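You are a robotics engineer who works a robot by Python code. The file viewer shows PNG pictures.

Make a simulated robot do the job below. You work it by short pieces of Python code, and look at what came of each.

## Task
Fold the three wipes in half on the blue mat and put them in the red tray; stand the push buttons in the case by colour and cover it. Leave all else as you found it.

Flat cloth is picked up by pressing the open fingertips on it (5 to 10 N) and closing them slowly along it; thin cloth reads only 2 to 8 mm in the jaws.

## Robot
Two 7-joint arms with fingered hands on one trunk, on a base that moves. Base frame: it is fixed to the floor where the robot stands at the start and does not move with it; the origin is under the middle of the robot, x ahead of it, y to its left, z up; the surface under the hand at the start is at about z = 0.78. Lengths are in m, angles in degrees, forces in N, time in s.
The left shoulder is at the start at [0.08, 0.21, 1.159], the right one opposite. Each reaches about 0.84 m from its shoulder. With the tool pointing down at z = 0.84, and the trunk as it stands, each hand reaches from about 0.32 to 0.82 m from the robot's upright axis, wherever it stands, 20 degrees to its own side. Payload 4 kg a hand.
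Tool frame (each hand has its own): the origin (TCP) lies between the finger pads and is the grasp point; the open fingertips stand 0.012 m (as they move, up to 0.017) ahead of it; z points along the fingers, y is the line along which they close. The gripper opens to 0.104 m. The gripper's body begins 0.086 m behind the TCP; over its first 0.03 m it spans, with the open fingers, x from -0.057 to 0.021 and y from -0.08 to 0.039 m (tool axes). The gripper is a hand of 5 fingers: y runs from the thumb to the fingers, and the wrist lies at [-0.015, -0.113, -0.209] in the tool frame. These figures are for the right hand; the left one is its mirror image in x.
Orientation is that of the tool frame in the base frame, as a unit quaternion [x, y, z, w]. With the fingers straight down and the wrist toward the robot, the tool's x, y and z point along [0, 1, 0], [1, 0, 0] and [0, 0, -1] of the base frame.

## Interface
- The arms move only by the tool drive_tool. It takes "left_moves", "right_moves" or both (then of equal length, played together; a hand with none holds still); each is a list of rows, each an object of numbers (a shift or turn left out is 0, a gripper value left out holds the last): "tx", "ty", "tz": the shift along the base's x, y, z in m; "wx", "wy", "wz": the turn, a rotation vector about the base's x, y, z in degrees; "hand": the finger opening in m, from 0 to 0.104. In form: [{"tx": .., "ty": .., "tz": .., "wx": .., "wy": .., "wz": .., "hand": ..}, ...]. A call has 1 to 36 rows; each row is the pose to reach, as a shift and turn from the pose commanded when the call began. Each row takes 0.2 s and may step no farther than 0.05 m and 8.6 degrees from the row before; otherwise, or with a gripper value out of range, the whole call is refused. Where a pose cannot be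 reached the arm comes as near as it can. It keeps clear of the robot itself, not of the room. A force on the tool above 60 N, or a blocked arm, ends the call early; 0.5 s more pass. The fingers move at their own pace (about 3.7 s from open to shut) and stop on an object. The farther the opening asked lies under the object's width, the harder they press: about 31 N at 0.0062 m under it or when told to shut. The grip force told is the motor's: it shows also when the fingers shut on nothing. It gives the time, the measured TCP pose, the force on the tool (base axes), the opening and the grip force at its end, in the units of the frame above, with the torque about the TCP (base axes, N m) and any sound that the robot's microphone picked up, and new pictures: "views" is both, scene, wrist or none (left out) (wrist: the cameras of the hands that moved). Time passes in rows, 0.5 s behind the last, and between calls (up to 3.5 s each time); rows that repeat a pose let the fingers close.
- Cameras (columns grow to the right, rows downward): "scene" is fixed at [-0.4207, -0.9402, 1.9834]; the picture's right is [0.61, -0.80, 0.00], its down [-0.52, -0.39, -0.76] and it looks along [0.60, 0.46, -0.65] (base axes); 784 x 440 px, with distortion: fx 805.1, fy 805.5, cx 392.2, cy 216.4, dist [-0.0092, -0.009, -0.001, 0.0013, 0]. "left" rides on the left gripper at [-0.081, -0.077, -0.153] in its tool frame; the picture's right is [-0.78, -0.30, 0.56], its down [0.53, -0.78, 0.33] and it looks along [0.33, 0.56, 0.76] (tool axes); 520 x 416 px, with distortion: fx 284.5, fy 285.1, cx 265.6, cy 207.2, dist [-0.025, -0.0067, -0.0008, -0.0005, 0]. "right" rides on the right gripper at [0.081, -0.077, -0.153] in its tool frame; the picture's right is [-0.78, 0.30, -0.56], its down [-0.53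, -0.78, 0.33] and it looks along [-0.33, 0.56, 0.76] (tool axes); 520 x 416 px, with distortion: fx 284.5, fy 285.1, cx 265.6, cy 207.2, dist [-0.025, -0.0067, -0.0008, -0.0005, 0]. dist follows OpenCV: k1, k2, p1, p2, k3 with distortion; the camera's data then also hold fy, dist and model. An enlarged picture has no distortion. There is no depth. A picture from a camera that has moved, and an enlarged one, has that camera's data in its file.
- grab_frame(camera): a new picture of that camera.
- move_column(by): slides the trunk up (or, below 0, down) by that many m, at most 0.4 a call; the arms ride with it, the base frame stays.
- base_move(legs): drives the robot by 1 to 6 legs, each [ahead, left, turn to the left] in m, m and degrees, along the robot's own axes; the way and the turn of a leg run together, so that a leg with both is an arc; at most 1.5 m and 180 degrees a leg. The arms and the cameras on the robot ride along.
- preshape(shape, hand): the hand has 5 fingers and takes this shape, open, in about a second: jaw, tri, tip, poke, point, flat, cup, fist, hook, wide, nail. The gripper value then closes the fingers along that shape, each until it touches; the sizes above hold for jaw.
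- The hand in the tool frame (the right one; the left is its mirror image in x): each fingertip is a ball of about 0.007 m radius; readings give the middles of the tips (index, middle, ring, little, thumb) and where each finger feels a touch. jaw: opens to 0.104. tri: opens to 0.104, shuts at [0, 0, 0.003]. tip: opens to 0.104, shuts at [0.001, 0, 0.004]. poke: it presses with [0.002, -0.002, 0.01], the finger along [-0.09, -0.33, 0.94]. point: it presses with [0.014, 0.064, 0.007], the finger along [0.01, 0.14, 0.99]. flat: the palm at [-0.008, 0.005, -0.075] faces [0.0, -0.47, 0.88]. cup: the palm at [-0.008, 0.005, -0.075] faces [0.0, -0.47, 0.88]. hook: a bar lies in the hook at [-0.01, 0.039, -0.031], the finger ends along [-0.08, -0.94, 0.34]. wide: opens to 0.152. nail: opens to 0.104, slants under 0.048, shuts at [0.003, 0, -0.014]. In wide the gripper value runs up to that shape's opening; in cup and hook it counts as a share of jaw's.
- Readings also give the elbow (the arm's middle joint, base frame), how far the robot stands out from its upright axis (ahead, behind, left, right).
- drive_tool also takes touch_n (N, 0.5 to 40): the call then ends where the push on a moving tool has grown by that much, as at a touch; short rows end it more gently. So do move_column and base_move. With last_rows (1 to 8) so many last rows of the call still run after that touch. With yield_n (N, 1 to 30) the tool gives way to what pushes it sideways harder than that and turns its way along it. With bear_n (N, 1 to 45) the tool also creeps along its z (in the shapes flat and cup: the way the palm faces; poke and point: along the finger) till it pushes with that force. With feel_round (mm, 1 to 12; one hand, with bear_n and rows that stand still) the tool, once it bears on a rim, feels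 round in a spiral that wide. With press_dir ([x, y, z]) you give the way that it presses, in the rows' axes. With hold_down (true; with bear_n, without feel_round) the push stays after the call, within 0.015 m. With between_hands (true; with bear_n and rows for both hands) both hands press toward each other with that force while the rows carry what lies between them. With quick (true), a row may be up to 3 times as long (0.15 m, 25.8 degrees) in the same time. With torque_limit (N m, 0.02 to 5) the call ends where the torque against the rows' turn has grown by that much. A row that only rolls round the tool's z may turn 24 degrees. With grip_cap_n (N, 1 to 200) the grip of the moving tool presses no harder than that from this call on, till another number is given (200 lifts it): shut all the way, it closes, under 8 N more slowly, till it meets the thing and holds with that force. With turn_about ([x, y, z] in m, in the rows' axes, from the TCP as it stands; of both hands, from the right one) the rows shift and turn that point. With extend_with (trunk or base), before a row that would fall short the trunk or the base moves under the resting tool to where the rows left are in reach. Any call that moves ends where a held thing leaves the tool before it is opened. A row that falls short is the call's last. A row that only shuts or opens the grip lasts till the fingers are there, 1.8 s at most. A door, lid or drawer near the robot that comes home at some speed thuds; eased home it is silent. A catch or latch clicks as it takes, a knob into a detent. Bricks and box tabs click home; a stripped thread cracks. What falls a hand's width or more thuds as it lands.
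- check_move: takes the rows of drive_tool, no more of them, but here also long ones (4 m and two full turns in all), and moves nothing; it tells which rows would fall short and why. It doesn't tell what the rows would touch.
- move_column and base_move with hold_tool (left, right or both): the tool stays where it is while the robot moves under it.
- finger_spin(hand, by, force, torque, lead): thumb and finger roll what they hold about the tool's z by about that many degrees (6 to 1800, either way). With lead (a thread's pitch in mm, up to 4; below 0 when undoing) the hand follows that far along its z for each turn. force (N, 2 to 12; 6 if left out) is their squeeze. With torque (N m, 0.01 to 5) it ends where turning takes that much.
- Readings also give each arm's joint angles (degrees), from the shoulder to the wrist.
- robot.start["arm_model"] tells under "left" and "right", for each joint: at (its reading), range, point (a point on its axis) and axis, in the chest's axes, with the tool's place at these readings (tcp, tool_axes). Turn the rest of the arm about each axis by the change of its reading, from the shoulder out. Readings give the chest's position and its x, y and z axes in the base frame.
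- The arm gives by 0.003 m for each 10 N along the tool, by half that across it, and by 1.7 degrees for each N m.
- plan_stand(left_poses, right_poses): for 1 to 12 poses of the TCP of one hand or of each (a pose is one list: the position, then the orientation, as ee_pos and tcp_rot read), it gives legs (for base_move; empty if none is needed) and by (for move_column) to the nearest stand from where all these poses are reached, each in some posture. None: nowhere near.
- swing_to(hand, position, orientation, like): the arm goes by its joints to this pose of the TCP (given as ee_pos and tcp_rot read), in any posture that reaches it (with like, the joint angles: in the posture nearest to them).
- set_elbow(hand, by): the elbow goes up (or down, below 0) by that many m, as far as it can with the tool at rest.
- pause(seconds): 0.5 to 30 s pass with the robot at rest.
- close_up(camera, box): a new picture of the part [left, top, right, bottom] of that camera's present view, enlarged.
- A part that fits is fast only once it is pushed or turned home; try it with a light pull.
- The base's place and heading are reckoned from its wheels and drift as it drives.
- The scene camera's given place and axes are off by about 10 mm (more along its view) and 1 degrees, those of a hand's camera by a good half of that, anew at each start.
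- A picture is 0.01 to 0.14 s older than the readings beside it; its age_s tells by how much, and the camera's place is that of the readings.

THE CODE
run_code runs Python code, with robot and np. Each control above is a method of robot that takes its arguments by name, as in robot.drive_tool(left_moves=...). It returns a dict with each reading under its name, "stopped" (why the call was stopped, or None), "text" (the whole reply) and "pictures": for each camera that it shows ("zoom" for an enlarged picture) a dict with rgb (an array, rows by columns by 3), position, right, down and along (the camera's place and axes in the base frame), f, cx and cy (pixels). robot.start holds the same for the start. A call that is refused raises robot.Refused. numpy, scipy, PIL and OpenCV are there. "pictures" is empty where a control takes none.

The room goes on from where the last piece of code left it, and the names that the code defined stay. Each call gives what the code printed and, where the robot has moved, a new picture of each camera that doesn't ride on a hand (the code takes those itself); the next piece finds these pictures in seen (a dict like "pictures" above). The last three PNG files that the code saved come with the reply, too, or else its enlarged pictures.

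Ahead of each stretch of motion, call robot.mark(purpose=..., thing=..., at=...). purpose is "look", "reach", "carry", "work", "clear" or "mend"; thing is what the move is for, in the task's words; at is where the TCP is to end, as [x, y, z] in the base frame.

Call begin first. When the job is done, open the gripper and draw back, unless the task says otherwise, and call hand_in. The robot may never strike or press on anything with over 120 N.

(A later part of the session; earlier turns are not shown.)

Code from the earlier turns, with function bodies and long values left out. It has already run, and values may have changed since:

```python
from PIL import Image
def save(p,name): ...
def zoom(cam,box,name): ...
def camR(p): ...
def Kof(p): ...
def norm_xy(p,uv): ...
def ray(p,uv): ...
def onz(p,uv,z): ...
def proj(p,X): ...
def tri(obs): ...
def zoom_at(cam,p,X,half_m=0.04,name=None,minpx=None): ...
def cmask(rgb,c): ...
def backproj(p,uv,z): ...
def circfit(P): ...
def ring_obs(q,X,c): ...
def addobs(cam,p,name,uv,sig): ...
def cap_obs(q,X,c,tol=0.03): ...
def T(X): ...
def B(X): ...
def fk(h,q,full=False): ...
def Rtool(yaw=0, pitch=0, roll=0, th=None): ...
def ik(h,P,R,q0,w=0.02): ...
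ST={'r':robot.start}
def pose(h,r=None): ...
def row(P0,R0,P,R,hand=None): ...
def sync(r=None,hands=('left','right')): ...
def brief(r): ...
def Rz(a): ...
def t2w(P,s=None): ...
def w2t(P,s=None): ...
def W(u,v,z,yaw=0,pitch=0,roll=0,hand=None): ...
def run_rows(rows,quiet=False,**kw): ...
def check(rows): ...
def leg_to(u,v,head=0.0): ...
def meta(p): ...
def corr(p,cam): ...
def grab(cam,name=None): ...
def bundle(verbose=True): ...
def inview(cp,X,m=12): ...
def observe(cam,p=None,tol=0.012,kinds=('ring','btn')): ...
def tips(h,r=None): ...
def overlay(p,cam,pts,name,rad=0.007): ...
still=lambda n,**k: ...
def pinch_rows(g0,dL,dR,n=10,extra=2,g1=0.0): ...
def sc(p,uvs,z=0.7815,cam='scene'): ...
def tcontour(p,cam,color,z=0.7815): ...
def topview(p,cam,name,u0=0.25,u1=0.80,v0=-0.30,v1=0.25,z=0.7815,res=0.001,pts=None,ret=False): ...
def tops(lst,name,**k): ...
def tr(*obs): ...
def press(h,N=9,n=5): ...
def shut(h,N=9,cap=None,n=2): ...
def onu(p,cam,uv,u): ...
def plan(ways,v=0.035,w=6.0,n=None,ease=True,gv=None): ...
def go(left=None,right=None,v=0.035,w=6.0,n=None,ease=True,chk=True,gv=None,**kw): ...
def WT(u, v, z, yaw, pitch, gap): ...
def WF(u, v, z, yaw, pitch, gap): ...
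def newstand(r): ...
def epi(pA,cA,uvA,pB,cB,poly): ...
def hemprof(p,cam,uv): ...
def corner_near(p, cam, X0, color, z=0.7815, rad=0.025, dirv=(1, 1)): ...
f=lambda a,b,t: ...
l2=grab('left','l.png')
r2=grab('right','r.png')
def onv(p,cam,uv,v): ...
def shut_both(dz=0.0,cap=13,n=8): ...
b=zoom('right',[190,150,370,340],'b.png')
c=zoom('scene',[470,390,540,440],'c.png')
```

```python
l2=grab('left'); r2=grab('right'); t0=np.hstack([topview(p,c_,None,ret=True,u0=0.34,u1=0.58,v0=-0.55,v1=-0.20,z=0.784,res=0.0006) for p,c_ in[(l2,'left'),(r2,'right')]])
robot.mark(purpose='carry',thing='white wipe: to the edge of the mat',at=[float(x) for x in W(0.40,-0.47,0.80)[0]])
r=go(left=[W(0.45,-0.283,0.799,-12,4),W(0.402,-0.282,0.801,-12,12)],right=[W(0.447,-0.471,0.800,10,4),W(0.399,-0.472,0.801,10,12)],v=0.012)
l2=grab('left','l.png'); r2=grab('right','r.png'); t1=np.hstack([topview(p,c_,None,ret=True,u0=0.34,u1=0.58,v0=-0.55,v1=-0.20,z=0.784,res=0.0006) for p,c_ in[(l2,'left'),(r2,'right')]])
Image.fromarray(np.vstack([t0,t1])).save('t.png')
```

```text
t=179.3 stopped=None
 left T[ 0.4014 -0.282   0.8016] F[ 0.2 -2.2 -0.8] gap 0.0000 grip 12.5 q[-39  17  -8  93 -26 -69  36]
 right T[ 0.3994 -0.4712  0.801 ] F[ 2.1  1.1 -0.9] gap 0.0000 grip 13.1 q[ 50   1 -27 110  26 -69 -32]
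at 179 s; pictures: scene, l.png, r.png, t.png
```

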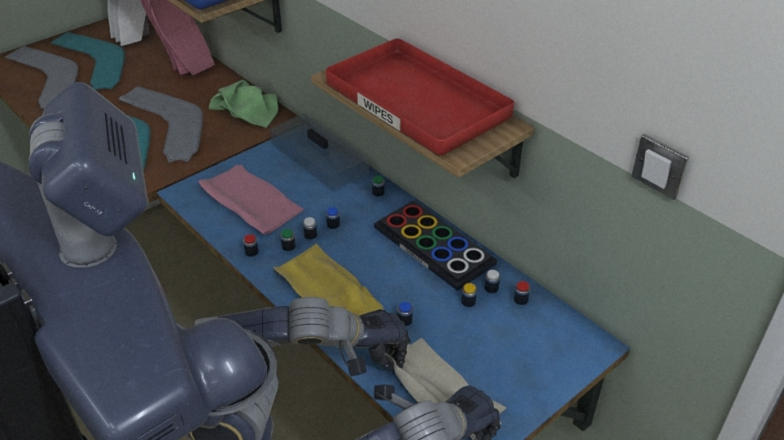

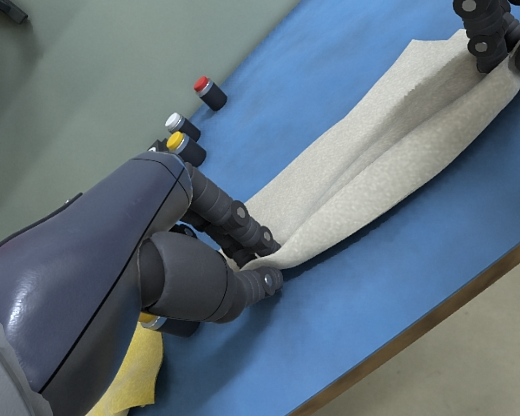

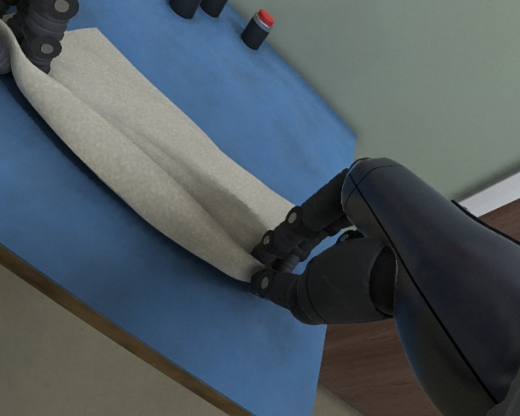

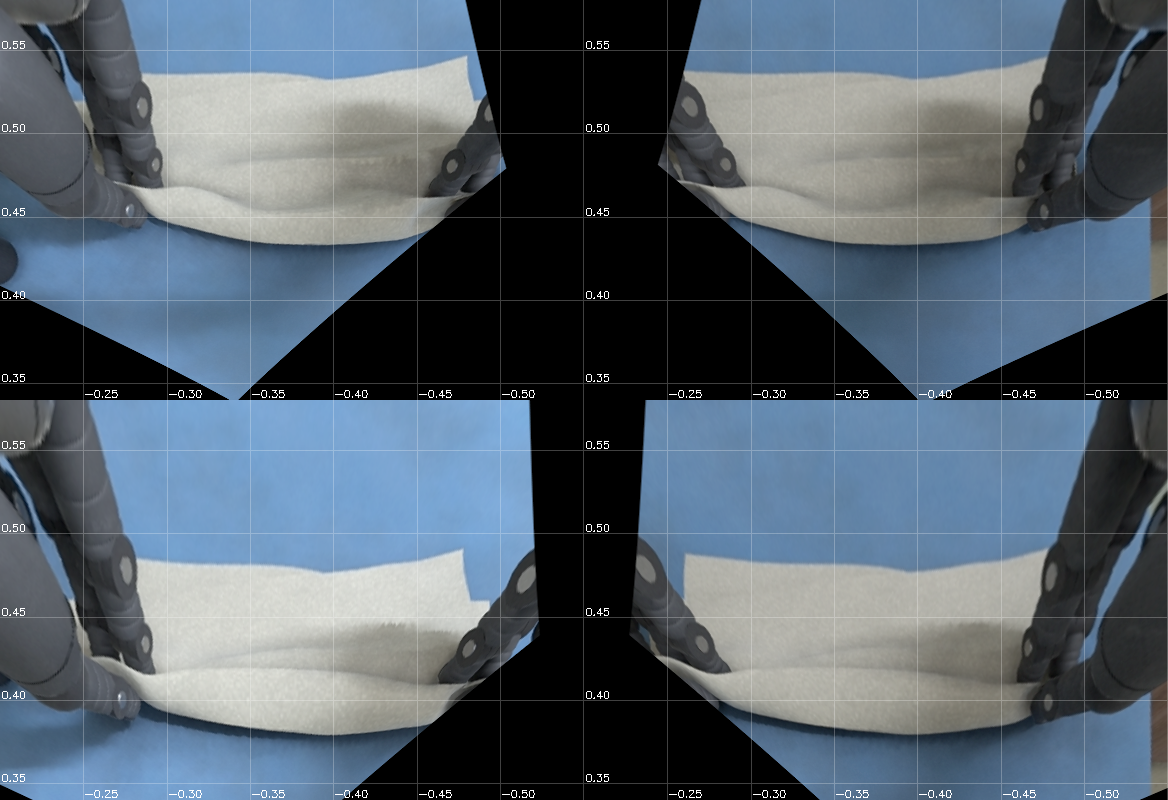

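```python
a=zoom('left',[360,0,520,150],'a.png'); b=zoom('right',[0,0,160,130],'b.png'); c=zoom('scene',[370,320,530,440],'c.png')
```

```text
at 179 s; pictures: a.png, b.png, c.png
```

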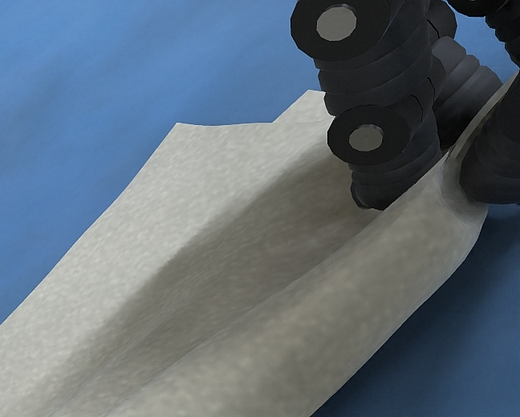

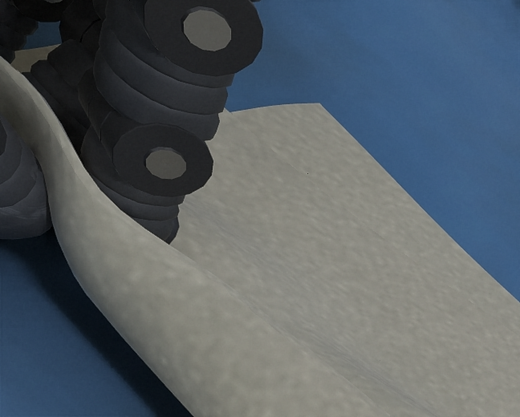

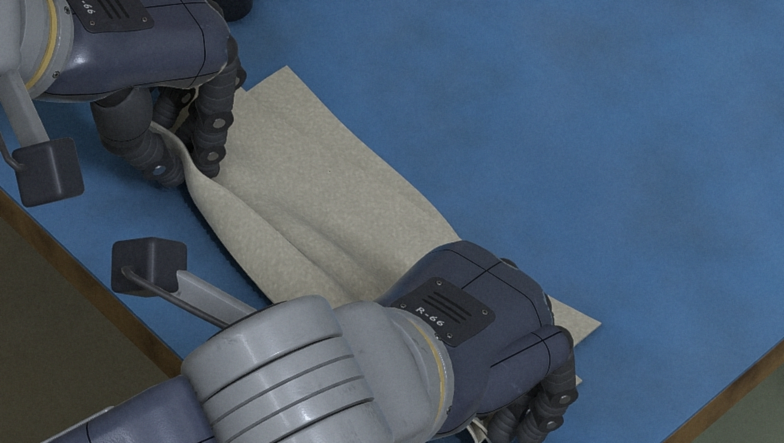

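```python
print('TL',tr((c,'scene',(287,66)),(b,'right',(319,103))))
print('TR',tr((c,'scene',(601,322)),(a,'left',(176,123))))
print('BR',tr((c,'scene',(582,380)),(a,'left',(308,89))))
print('BL',sc(l2,[(216,243)],0.782,'left'))
d=zoom('scene',[395,330,465,385],'a.png'); e=zoom('left',[250,60,430,230],'b.png'); f_=zoom('right',[80,20,310,230],'c.png')
```

```text
TL (array([ 0.4879, -0.2609,  0.7838]), [0.0, 0.0])
TR (array([ 0.4936, -0.4792,  0.7813]), [0.0001, 0.0001])
BR (array([ 0.4621, -0.4959,  0.7814]), [0.0002, 0.0002])
BL [[ 0.4723 -0.2399  0.782 ]]
at 179 s; pictures: a.png, b.png, c.png
```

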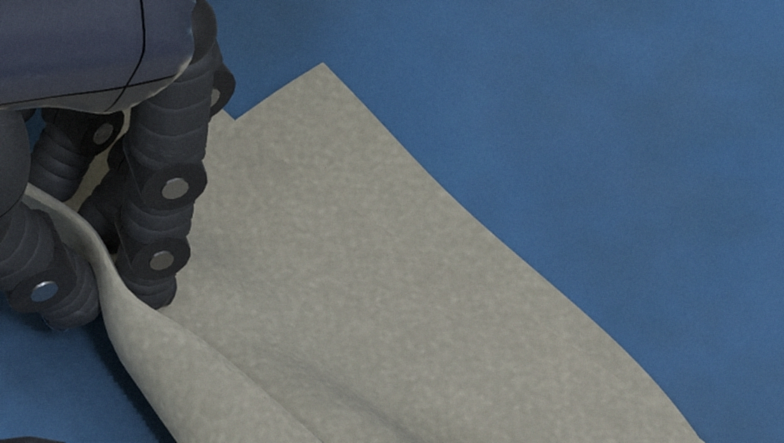

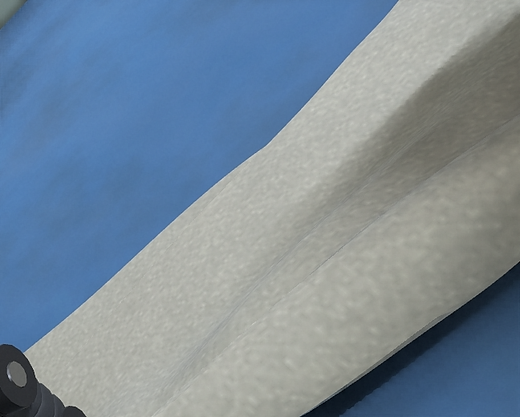

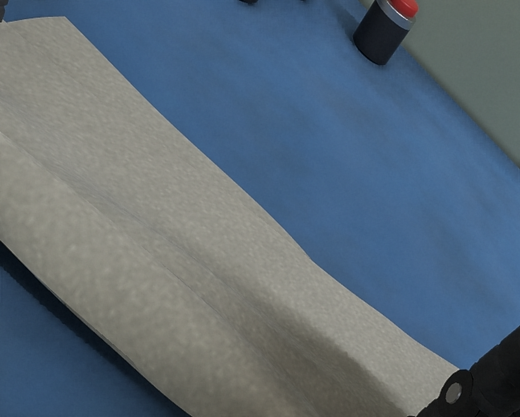

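```python
r=go(left=[W(0.338,-0.283,0.802,-13,18)],right=[W(0.335,-0.471,0.802,12,18)],v=0.015)
r=go(left=[WF(0.346,-0.285,0.799,-13,18,0.015),WF(0.347,-0.288,0.794,-14,22,0.04),WF(0.349,-0.290,0.792,-15,36,0.06)],
     right=[WF(0.343,-0.469,0.799,12,18,0.015),WF(0.344,-0.466,0.794,13,22,0.04),WF(0.347,-0.464,0.792,15,36,0.06)],gv=0.0055,ease=False)
l2=grab('left','l.png'); r2=grab('right','r.png'); c=zoom('scene',[320,330,510,440],'c.png')
```

```text
t=181.1 stopped=None
 left T[ 0.3378 -0.2826  0.8023] F[ 2.3 -1.4 -0.5] gap 0.0000 grip 13.0 q[-44   6 -13 102 -37 -68  46]
 right T[ 0.3349 -0.4707  0.802 ] F[ 1.  -0.3 -0.8] gap 0.0000 grip 13.0 q[ 55 -15 -16 119  39 -70 -54]
t=183.8 stopped=None
 left T[ 0.3172 -0.2808  0.7735] F[ 1.3  0.7 -1.6] gap 0.0583 grip 0.1 q[-47  -8 -16  96 -71 -50  77]
 right T[ 0.316  -0.4722  0.7729] F[ 1.2 -0.3  0.7] gap 0.0576 grip 0.0 q[ 61 -23  -5 107  72 -70 -91]
at 184 s; pictures: scene, l.png, r.png, c.png
```

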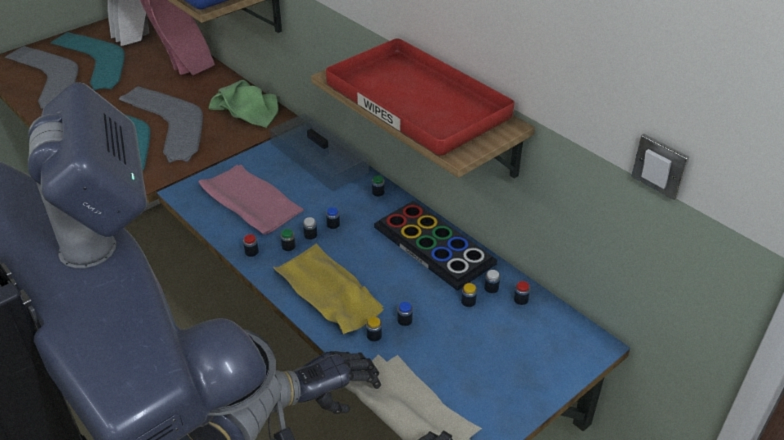

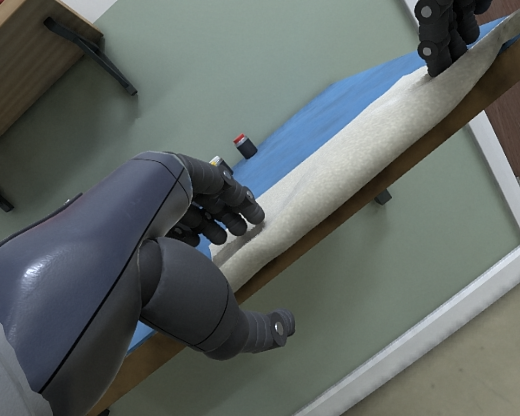

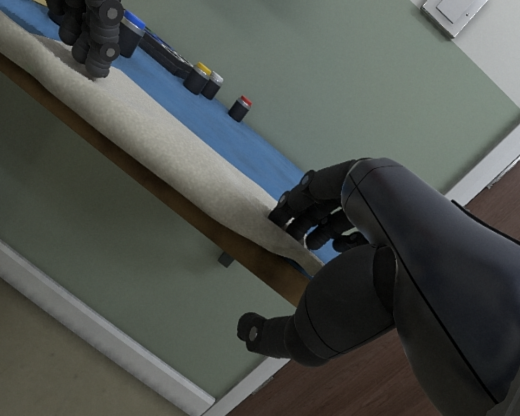

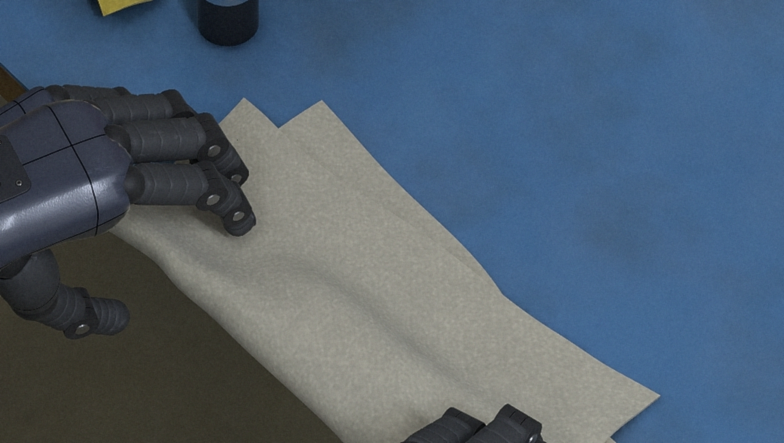

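```python
print(sc(c,[(245,98),(279,128),(323,100),(400,222),(500,292),(660,396),(611,436)],0.783))
for uv in [(236,292),(262,268),(300,238),(400,160),(470,95)]: print('L',uv,hemprof(l2,'left',uv))
print(epi(c,'scene',(165,272),l2,'left',[(236,292),(262,268),(300,238),(400,160)]))
d=zoom('scene',[370,345,490,440],'a.png'); im=d['rgb'].astype(float); im=np.clip((im-im[200:300,250:400].mean((0,1)))*4+128,0,255).astype(np.uint8); Image.fromarray(im).save('a.png')
a=zoom('left',[380,0,520,150],'b.png'); b=zoom('right',[0,0,160,130],'c.png')
```

```text
[[ 0.3987 -0.2364  0.783 ]
 [ 0.399  -0.2606  0.783 ]
 [ 0.4257 -0.2616  0.783 ]
 [ 0.4048 -0.3381  0.783 ]
 [ 0.4122 -0.3961  0.783 ]
 [ 0.4265 -0.4814  0.783 ]
 [ 0.396  -0.4815  0.783 ]]
L (236, 292) [[0.29, -0.265, 0.781], [0.3, -0.261, 0.776], [0.31, -0.257, 0.771], [0.32, -0.253, 0.766]]
L (262, 268) [[0.29, -0.285, 0.783], [0.3, -0.283, 0.778], [0.31, -0.28, 0.773], [0.32, -0.278, 0.768]]
L (300, 238) [[0.29, -0.312, 0.783], [0.3, -0.311, 0.778], [0.31, -0.311, 0.773], [0.32, -0.31, 0.768]]
L (400, 160) [[0.29, -0.378, 0.782], [0.3, -0.383, 0.777], [0.31, -0.387, 0.772], [0.32, -0.391, 0.767]]
L (470, 95) [[0.29, -0.426, 0.785], [0.3, -0.434, 0.781], [0.31, -0.441, 0.776], [0.32, -0.449, 0.771]]
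(array([ 0.3111, -0.2829,  0.7726]), [0.0001, 0.0001])
at 184 s; pictures: a.png, b.png, c.png
```

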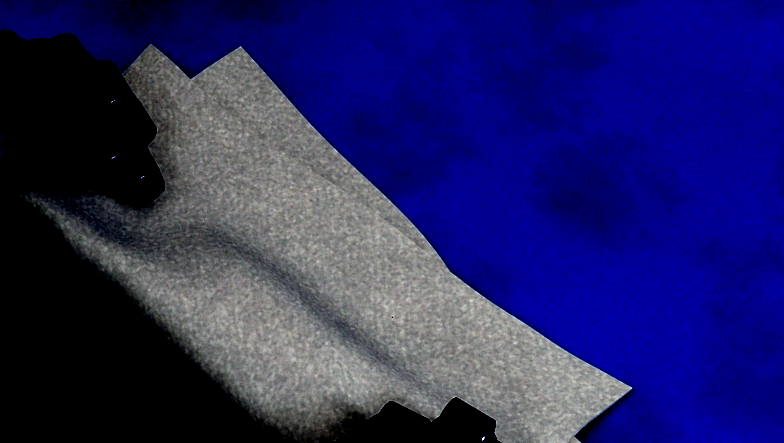

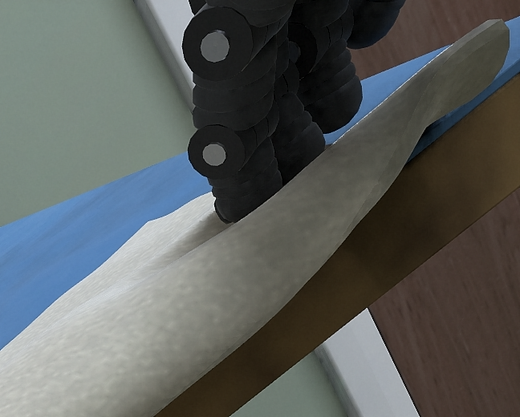

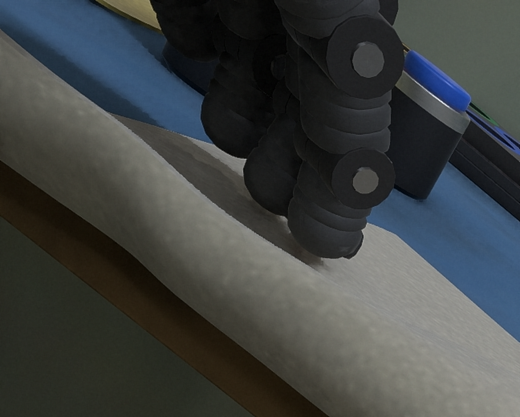

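```python
robot.mark(purpose='mend',thing='white wipe: square the upper layer',at=[float(x) for x in WF(0.34,-0.475,0.787,15,45,0.065)[0]])
r=go(left=[WF(0.356,-0.286,0.801,-15,42,0.064),WF(0.365,-0.282,0.797,-15,45,0.065),WF(0.365,-0.282,0.7862,-15,45,0.065)],
     right=[WF(0.356,-0.460,0.803,15,42,0.064),WF(0.368,-0.457,0.799,15,45,0.065),WF(0.368,-0.457,0.7868,15,45,0.065)],v=0.008,ease=False)
r=go(left=[WF(0.384,-0.298,0.7862,-15,45,0.065)],right=[WF(0.341,-0.473,0.7868,15,45,0.065)],n=7,ease=False)
l2=grab('left','l.png'); r2=grab('right','r.png'); c=zoom('scene',[320,330,510,440],'c.png')
```

```text
t=185.2 stopped=None
 left T[ 0.3344 -0.273   0.7626] F[0.7 1.5 1.6] gap 0.0637 grip 0.1 q[-47  -9 -13  88 -91 -45  97]
 right T[ 0.3375 -0.4642  0.7633] F[0.2 2.  2.3] gap 0.0637 grip 0.1 q[  62  -22   -8   97   84  -68 -102]
t=187.1 stopped=None
 left T[ 0.3532 -0.2884  0.7629] F[-1.1  1.5  1.8] gap 0.0626 grip 0.0 q[-46  -4 -13  85 -90 -44  96]
 right T[ 0.3115 -0.4788  0.7637] F[4.9 1.5 5.9] gap 0.0634 grip 0.0 q[  63  -22   -2   98   85  -75 -103]
at 187 s; pictures: scene, l.png, r.png, c.png
```

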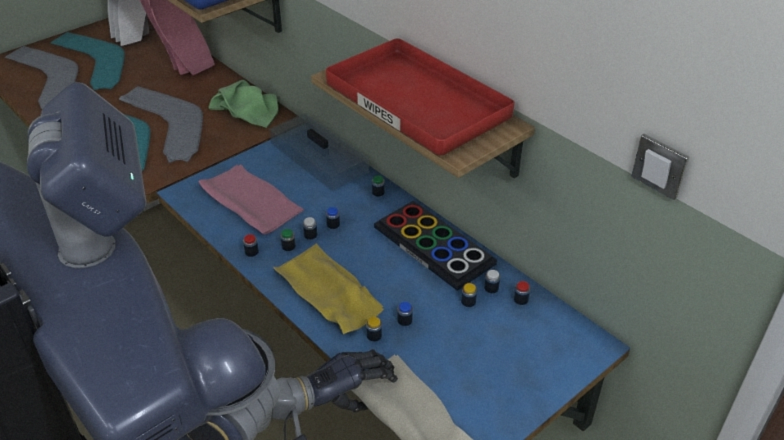

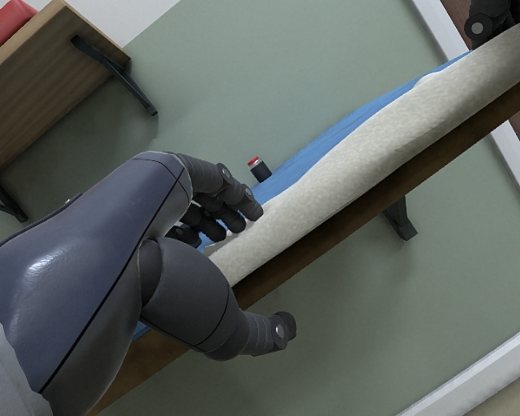

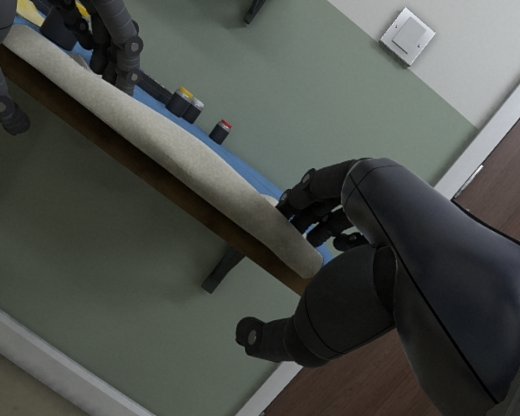

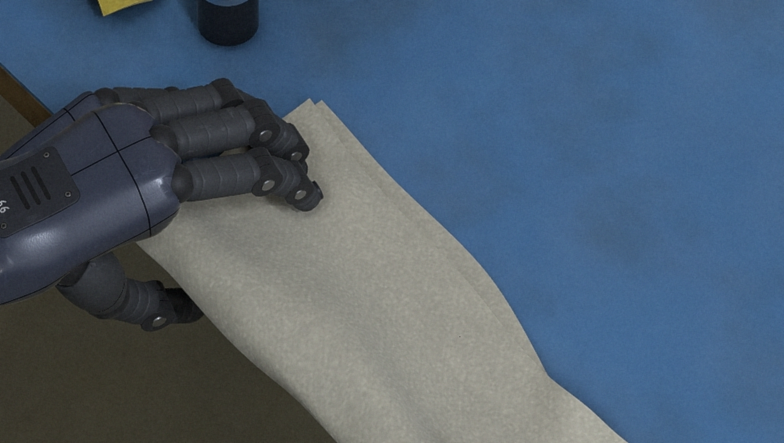

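```python
print(sc(c,[(310,99),(321,100),(480,268),(550,378),(625,441)],0.783))
print('nose scene',[sc(c,[(160,272),(240,350),(300,405),(335,441)],z).round(3).tolist() for z in(0.78,)])
for uv in [(233,284),(280,252),(400,165),(480,107)]: print('L',uv,hemprof(l2,'left',uv))
for uv in [(10,52),(100,125),(215,207),(270,250),(305,278)]: print('R',uv,hemprof(r2,'right',uv))
a=zoom('left',[190,160,370,340],'a.png'); b=zoom('right',[190,150,370,340],'b.png'); d=zoom('left',[400,0,520,130],'d.png')
```

```text
[[ 0.4215 -0.2571  0.783 ]
 [ 0.425  -0.261   0.783 ]
 [ 0.4146 -0.3807  0.783 ]
 [ 0.3971 -0.4433  0.783 ]
 [ 0.3988 -0.4873  0.783 ]]
nose scene [[[0.306, -0.286, 0.78], [0.306, -0.341, 0.78], [0.307, -0.38, 0.78], [0.306, -0.404, 0.78]]]
L (233, 284) [[0.29, -0.286, 0.781], [0.3, -0.283, 0.778], [0.31, -0.279, 0.775], [0.32, -0.276, 0.772]]
L (280, 252) [[0.29, -0.31, 0.781], [0.3, -0.309, 0.778], [0.31, -0.308, 0.774], [0.32, -0.306, 0.771]]
L (400, 165) [[0.29, -0.37, 0.781], [0.3, -0.374, 0.777], [0.31, -0.378, 0.774], [0.32, -0.382, 0.771]]
L (480, 107) [[0.29, -0.409, 0.78], [0.3, -0.417, 0.777], [0.31, -0.424, 0.774], [0.32, -0.431, 0.771]]
R (10, 52) [[0.29, -0.29, 0.777], [0.3, -0.28, 0.775], [0.31, -0.271, 0.772], [0.32, -0.261, 0.77]]
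R (100, 125) [[0.29, -0.352, 0.775], [0.3, -0.346, 0.773], [0.31, -0.341, 0.77], [0.32, -0.335, 0.768]]
R (215, 207) [[0.29, -0.428, 0.777], [0.3, -0.427, 0.775], [0.31, -0.426, 0.772], [0.32, -0.426, 0.77]]
R (270, 250) [[0.29, -0.467, 0.777], [0.3, -0.469, 0.774], [0.31, -0.471, 0.772], [0.32, -0.472, 0.769]]
R (305, 278) [[0.29, -0.493, 0.776], [0.3, -0.496, 0.773], [0.31, -0.5, 0.77], [0.32, -0.503, 0.768]]
at 187 s; pictures: a.png, b.png, d.png
```

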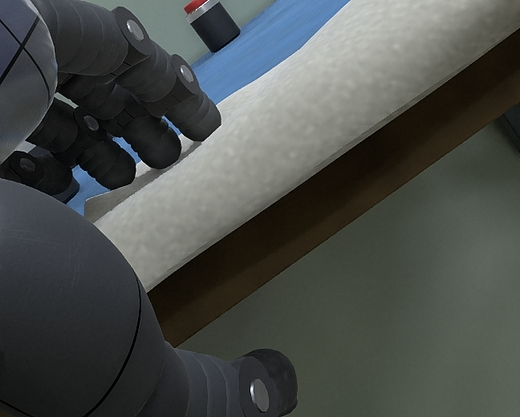

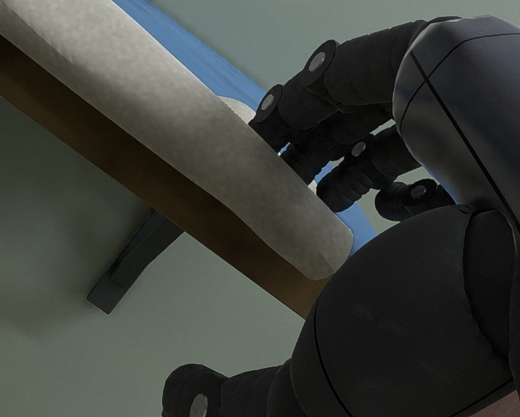

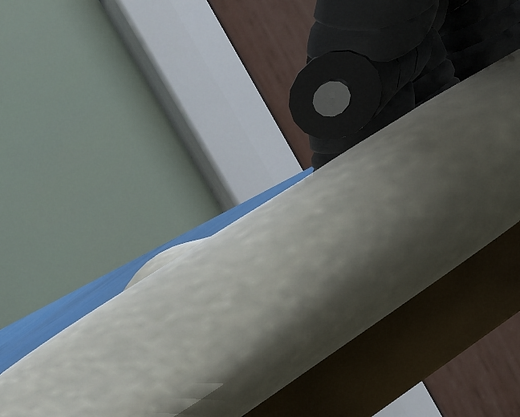

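```python
robot.mark(purpose='reach',thing='white wipe: clamp the fold',at=[float(x) for x in WT(0.313,-0.475,0.777,15,45,0)[0]])
r=go(left=[WT(0.316,-0.288,0.742,-15,46,0.062),WT(0.314,-0.288,0.766,-15,47,0.040),WT(0.314,-0.288,0.775,-15,47,0.022)],
     right=[WT(0.297,-0.478,0.742,15,46,0.062),WT(0.313,-0.474,0.764,15,47,0.040),WT(0.314,-0.474,0.775,15,47,0.022)],v=0.01,gv=0.005,ease=False)
a=zoom('left',[190,160,370,340],'a.png'); b=zoom('right',[190,150,370,340],'b.png')
r=go(left=[WT(0.314,-0.288,0.779,-15,47,0.0)],right=[WT(0.314,-0.474,0.779,15,47,0.0)],n=5,ease=False,grip_cap_n=13)
r=run_rows({'left':still(1,hand=0.0),'right':still(1,hand=0.0)},grip_cap_n=13)
print(r['left_fingertips'],r['right_fingertips'])
a=zoom('left',[190,160,370,340],'a.png'); b=zoom('right',[190,150,370,340],'b.png'); c=zoom('scene',[320,330,510,440],'c.png')
```

```text
t=189.7 stopped=None
 left T[ 0.3239 -0.2903  0.791 ] F[ 0.2  1.6 -3.3] gap 0.0234 grip 0.7 q[-49  -7 -17  91 -89 -50  92]
 right T[ 0.3247 -0.4701  0.7904] F[-0.2 -2.2 -1.7] gap 0.0227 grip 4.8 q[  64  -23   -6  102   85  -73 -100]
t=192.2 stopped=None
 left T[ 0.3173 -0.2887  0.7873] F[ 1.9  0.5 -0.4] gap 0.0079 grip 13.5 q[-49  -8 -17  91 -90 -51  94]
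 right T[ 0.3171 -0.4723  0.7878] F[ 2.7 -0.7  0.2] gap 0.0104 grip 13.5 q[  65  -23   -4  101   85  -75 -101]
t=192.9 stopped=None
 left T[ 0.3173 -0.2885  0.7874] F[ 1.8  0.8 -0.2] gap 0.0068 grip 12.9 q[-49  -8 -17  91 -90 -51  93]
 right T[ 0.317  -0.4721  0.788 ] F[ 2.7 -0.8  0.8] gap 0.0090 grip 13.5 q[  64  -23   -4  101   85  -75 -101]
[[-0.0065, 0.0085, 0.0031], [0.0113, 0.0104, 0.0037], [0.0278, 0.0049, 0.0019], [0.0429, 0.0074, -0.0117], [-0.0006, -0.0049, 0.0009]] [[0.0061, 0.0121, 0.004], [-0.011, 0.0113, 0.0032], [-0.0283, 0.0071, -0.0001], [-0.0429, 0.0094, -0.0118], [0.0009, -0.0054, 0.0013]]
at 193 s; pictures: scene, a.png, b.png, c.png
```

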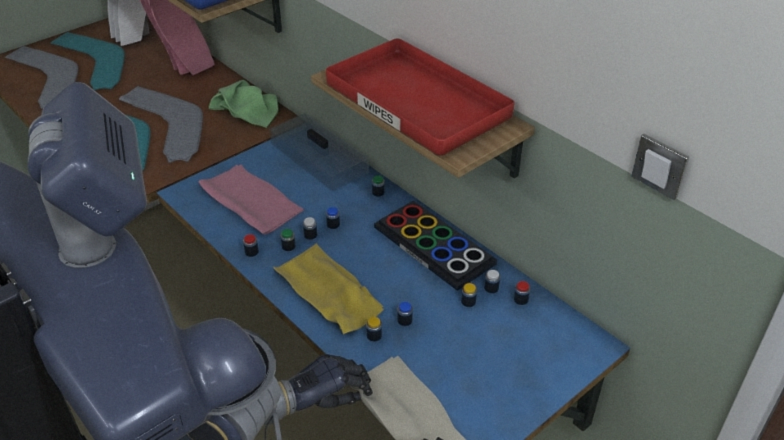

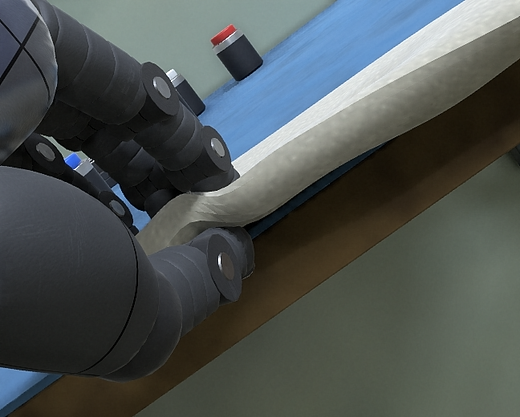

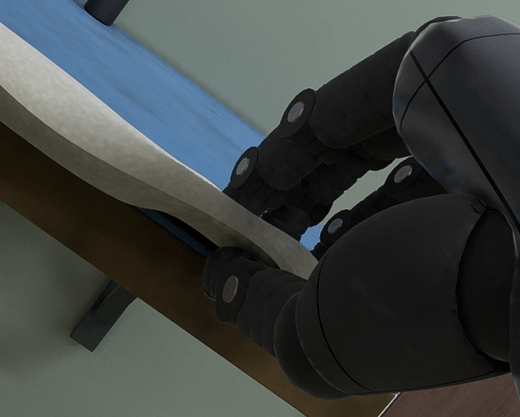

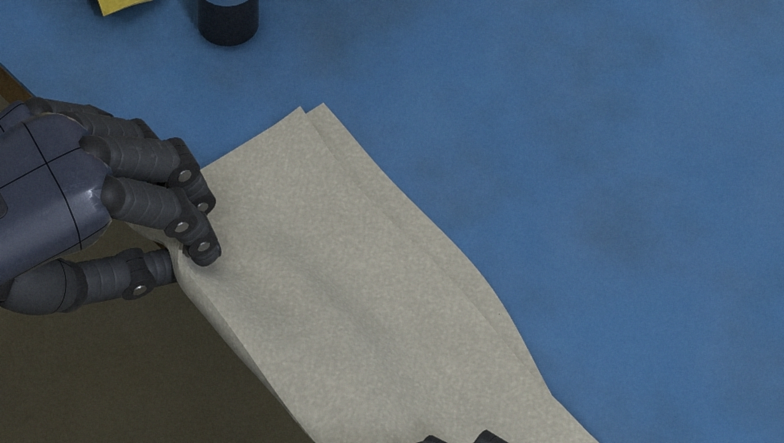

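```python
robot.mark(purpose='carry',thing='white wipe: to the red tray',at=[float(x) for x in W(0.655,-0.137,1.165)[0]])
r=go(left=[W(0.322,-0.289,0.81,-15,45),W(0.36,-0.289,0.875,-14,38),W(0.41,-0.28,0.96,-13,32)],right=[W(0.322,-0.472,0.81,15,45),W(0.365,-0.472,0.87,14,38),W(0.415,-0.463,0.948,13,32)],v=0.022)
print(r['left_fingertips'],r['right_fingertips'])
l2=grab('left','l.png'); r2=grab('right','r.png'); c=zoom('scene',[340,260,540,440],'c.png')
```

```text
t=195.8 stopped=None
 left T[ 0.4098 -0.2799  0.9598] F[ 1.2 -0.8 -0.9] gap 0.0061 grip 12.5 q[-40  21 -11 110 -35 -71  31]
 right T[ 0.4153 -0.4628  0.9476] F[ 0.1 -1.2 -1. ] gap 0.0065 grip 13.3 q[ 50   7 -22 123  42 -71 -30]
[[-0.007, 0.0091, 0.0029], [0.0113, 0.0082, 0.0029], [0.0282, 0.0041, 0.001], [0.0427, 0.0058, -0.0124], [-0.002, -0.0048, 0.0006]] [[0.0059, 0.0097, 0.0035], [-0.0107, 0.0112, 0.004], [-0.0271, 0.0063, 0.0014], [-0.0419, 0.0066, -0.0119], [0.0009, -0.0054, 0.0013]]
at 196 s; pictures: scene, l.png, r.png, c.png
```

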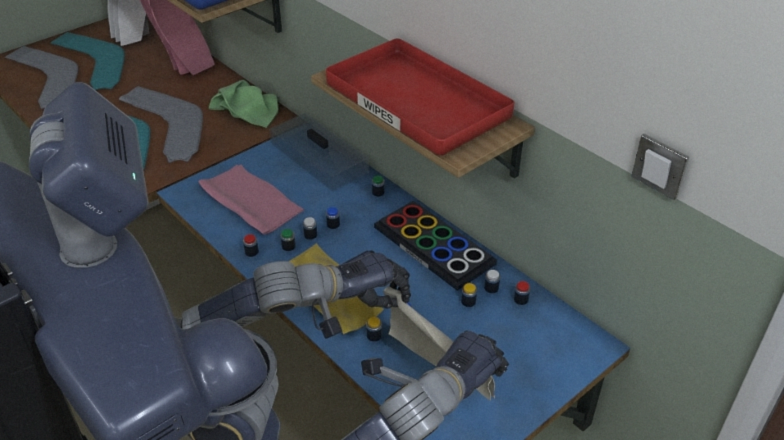

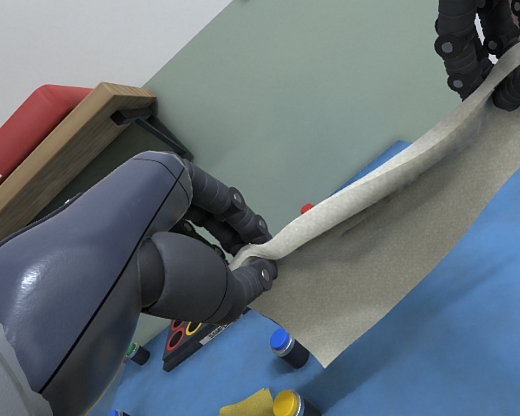

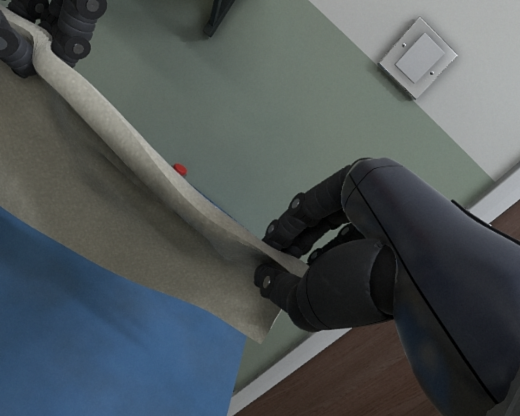

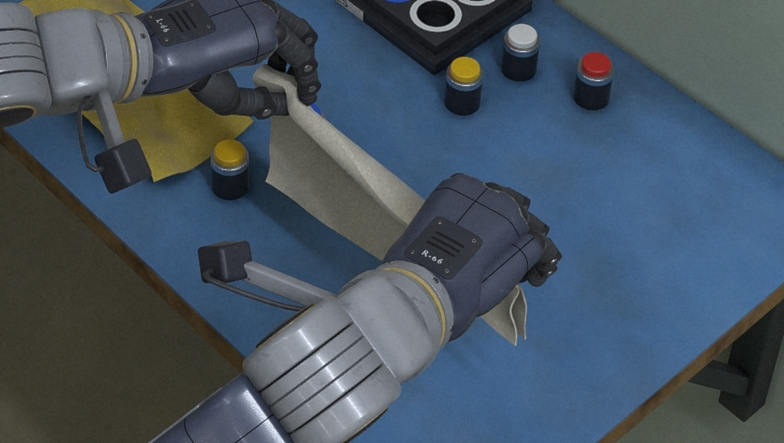

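```python
hl=tr((l2,'left',(324,368)),(c,'scene',(266,180))); hr=tr((r2,'right',(263,344)),(c,'scene',(516,346))); print(hl,hr)
r=robot.move_column(by=0.19); sync(r); brief(r); print(r['chest position'])
ways={'left':[W(0.45,-0.13,1.27,-13,32),W(0.56,0.02,1.315,-14,34),W(0.70,0.047,1.305,-16,36),W(0.735,0.047,1.275,-17,36)],
      'right':[W(0.457,-0.313,1.258,13,32),W(0.57,-0.163,1.303,15,34),W(0.712,-0.136,1.293,18,36),W(0.747,-0.136,1.263,20,36)]}
rows=plan(ways,v=[0.04,0.04,0.035,0.02]); print(len(rows['left']),check(rows))
```

```text
(array([ 0.4105, -0.2528,  0.848 ]), [0.0005, 0.0005]) (array([ 0.4159, -0.5004,  0.8915]), [0.0001, 0.0001])
t=199.2 stopped=None
 left T[ 0.4102 -0.28    1.1495] F[ 0.5  0.7 -1.3] gap 0.0061 grip 12.9 q[-42  21  -8 110 -35 -71  31]
 right T[ 0.4152 -0.4628  1.1371] F[-2.4  0.  -0.7] gap 0.0065 grip 13.0 q[ 52   8 -24 123  42 -71 -30]
[-0.1032, -0.1814, 1.3467]
19 True
at 200 s; pictures: scene
```

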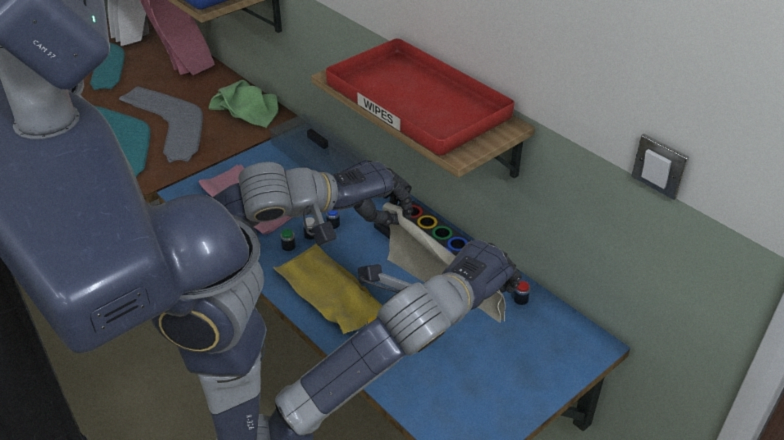

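```python
ways={'left':[W(0.45,-0.13,1.275,-13,32),W(0.56,0.02,1.318,-14,34),W(0.70,0.049,1.308,-14,36),W(0.741,0.049,1.264,-14,37)],
      'right':[W(0.452,-0.310,1.245,13,32),W(0.562,-0.158,1.277,14,34),W(0.70,-0.129,1.267,14,37),W(0.739,-0.129,1.223,14,39)]}
r=go(**ways,v=[0.04,0.04,0.035,0.018])
print(r['left_elbow'],r['right_elbow'],r['chest position'])
l2=grab('left','l.png'); r2=grab('right','r.png'); c=zoom('scene',[310,0,550,170],'c.png')
```

```text
t=204.9 stopped=None
 left T[0.7408 0.0495 1.2645] F[ 0.8  0.  -1.1] gap 0.0061 grip 13.1 q[  4  69  18  49  23 -52 -38]
 right T[ 0.7387 -0.1283  1.2242] F[-1.4 -0.7  0.2] gap 0.0065 grip 13.1 q[-12  71 -35  37  -2 -32  35]
[0.284, -0.029, 1.221] [0.212, -0.41, 1.237] [-0.1, -0.18, 1.3476]
at 205 s; pictures: scene, l.png, r.png, c.png
```

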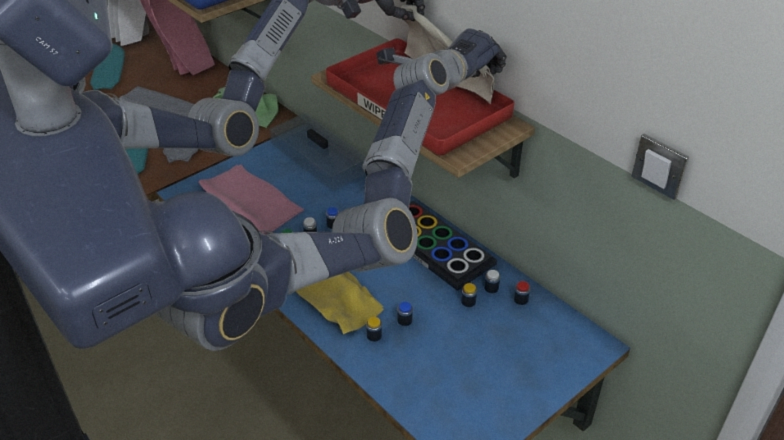

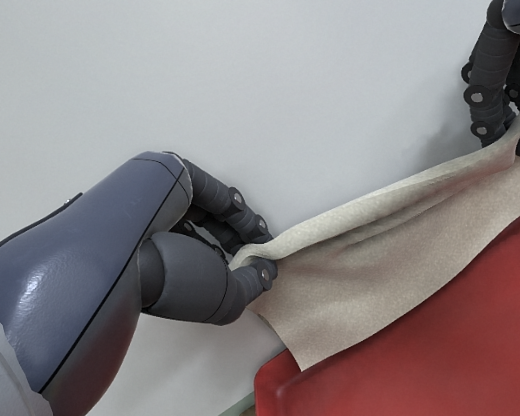

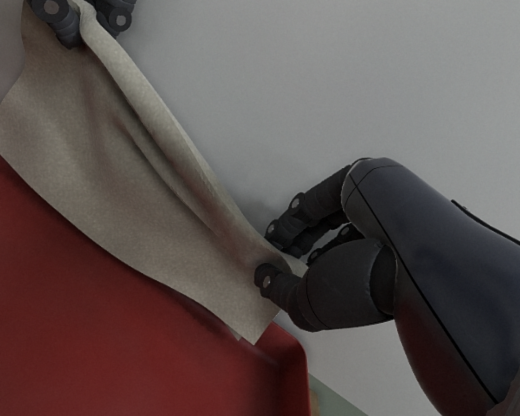

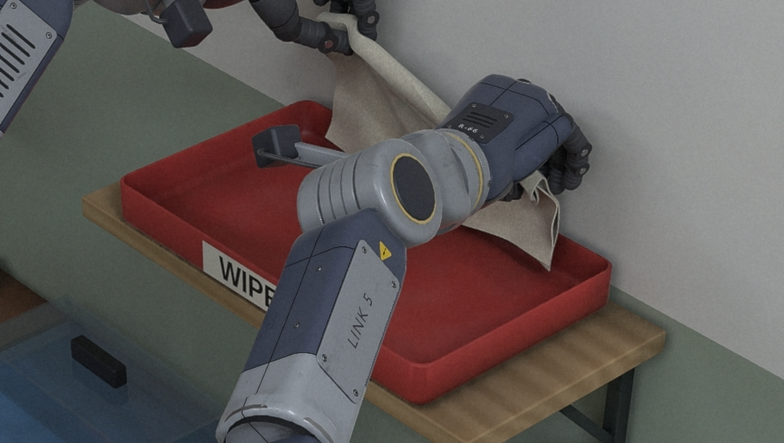

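```python
print(tr((l2,'left',(302,372)),(c,'scene',(326,137))),tr((r2,'right',(254,345)),(c,'scene',(549,271))))
r=go(left=[W(0.732,0.049,1.243,-14,37),W(0.692,0.049,1.217,-14,33),W(0.662,0.049,1.192,-13,26),W(0.642,0.049,1.172,-12,20)],
     right=[W(0.733,-0.129,1.203,14,39),W(0.708,-0.130,1.186,14,36),W(0.690,-0.130,1.174,13,31),W(0.678,-0.130,1.166,12,27)],v=0.013)
l2=grab('left','l.png'); r2=grab('right','r.png'); c=zoom('scene',[310,0,550,170],'c.png')
```

```text
(array([0.7521, 0.0894, 1.1608]), [0.0008, 0.0008]) (array([ 0.7444, -0.1594,  1.1623]), [0.0013, 0.0013])
t=208.1 stopped=None
 left T[0.6411 0.0488 1.173 ] F[ 1.   0.  -0.8] gap 0.0061 grip 12.7 q[  1  54  17  72  12 -73 -28]
 right T[ 0.6775 -0.1295  1.167 ] F[ 1.2 -2.5 -0.3] gap 0.0065 grip 12.2 q[-10  64 -36  51   1 -50  35]
at 208 s; pictures: scene, l.png, r.png, c.png
```

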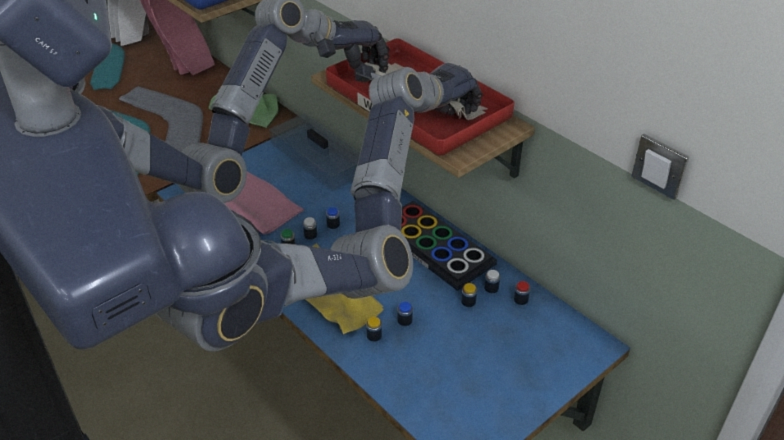

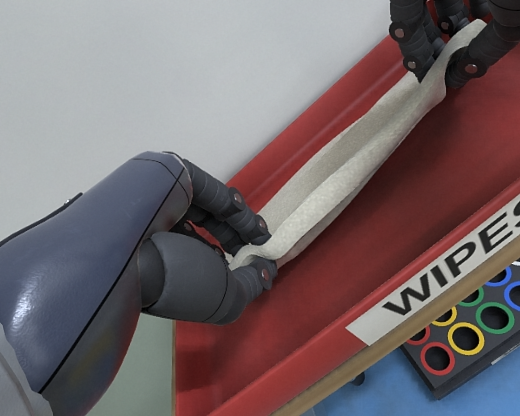

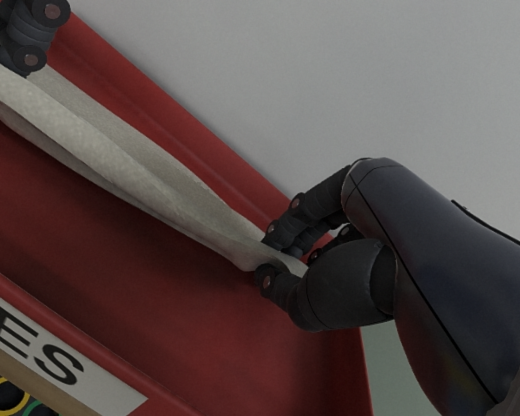

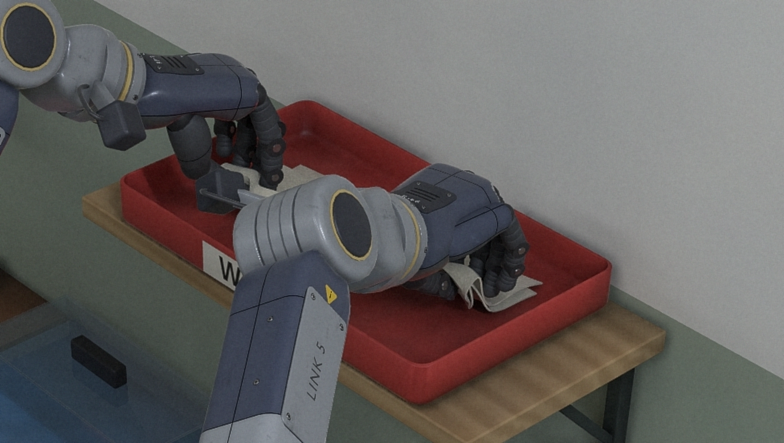

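```python
import inspect
pl=grab('left','l.png'); pr=grab('right','r.png'); ps=grab('scene')
zs=zoom_at('scene',ps,B([0.67,-0.035,1.16]),0.14,'s.png')
brief(ST['r'])
for h in('left','right'): print(h,np.array([T(x) for x in tips(h)]).round(3))
```

```text
t=208.1 stopped=None
 left T[0.6411 0.0488 1.173 ] F[ 1.   0.  -0.8] gap 0.0061 grip 12.7 q[  1  54  17  72  12 -73 -28]
 right T[ 0.6775 -0.1295  1.167 ] F[ 1.2 -2.5 -0.3] gap 0.0065 grip 12.2 q[-10  64 -36  51   1 -50  35]
left [[0.649 0.04  1.173]
 [0.652 0.057 1.173]
 [0.651 0.075 1.173]
 [0.651 0.09  1.186]
 [0.638 0.047 1.171]]
right [[ 0.686 -0.122  1.168]
 [ 0.691 -0.138  1.169]
 [ 0.689 -0.155  1.169]
 [ 0.687 -0.17   1.181]
 [ 0.673 -0.13   1.163]]
at 208 s; pictures: l.png, r.png, s.png
```

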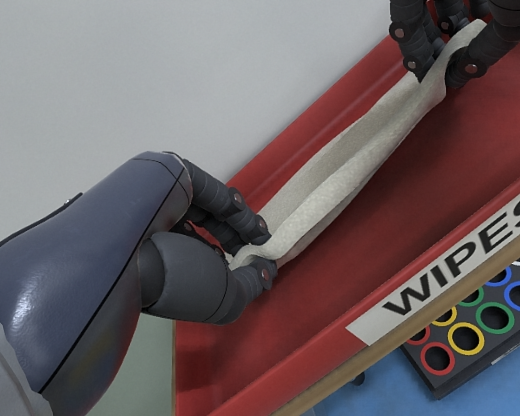

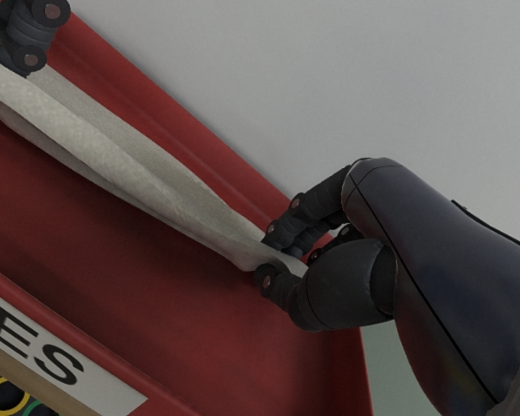

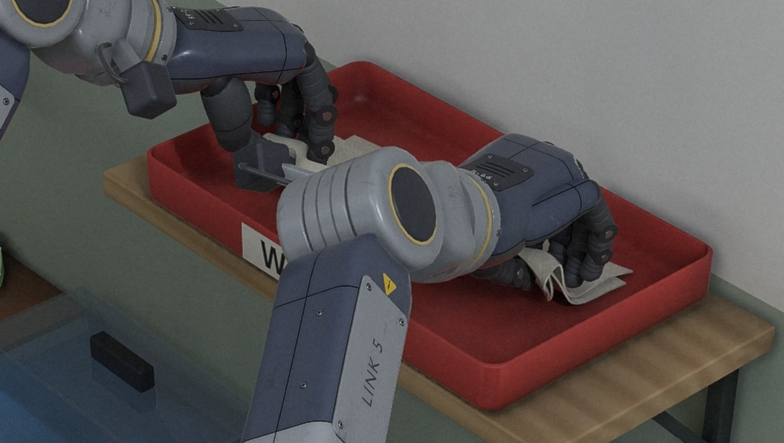

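```python
robot.mark(purpose='clear',thing='white wipe',at=list(map(float,B([0.63,-0.04,1.18]))))
L=[WT(0.634,0.047,1.168,-12,20,0.02),WT(0.622,0.047,1.165,-12,18,0.028),WT(0.610,0.047,1.166,-12,16,0.03)]
R_=[WT(0.667,-0.130,1.161,12,26,0.02),WT(0.640,-0.130,1.160,12,21,0.03),WT(0.611,-0.130,1.166,12,16,0.034)]
r=go(left=L,right=R_,v=0.012,gv=0.006)
pl=grab('left','l.png'); pr=grab('right','r.png'); ps=grab('scene')
zs=zoom_at('scene',ps,B([0.67,-0.035,1.16]),0.14,'s.png')
for h in('left','right'): print(h,np.array([T(x) for x in tips(h)]).round(3))
```

```text
t=210.7 stopped=None
 left T[0.6297 0.043  1.176 ] F[ 1.1  1.5 -0.4] gap 0.0302 grip 0.1 q[  1  55  16  72   9 -78 -26]
 right T[ 0.6334 -0.1248  1.1763] F[ 0.4 -1.  -1.9] gap 0.0346 grip 0.1 q[-12  67 -34  55   8 -66  30]
left [[0.65  0.032 1.18 ]
 [0.653 0.05  1.178]
 [0.655 0.067 1.182]
 [0.658 0.081 1.194]
 [0.61  0.047 1.167]]
right [[ 0.655 -0.114  1.179]
 [ 0.66  -0.131  1.179]
 [ 0.662 -0.148  1.182]
 [ 0.663 -0.162  1.195]
 [ 0.61  -0.129  1.166]]
at 211 s; pictures: scene, l.png, r.png, s.png
```

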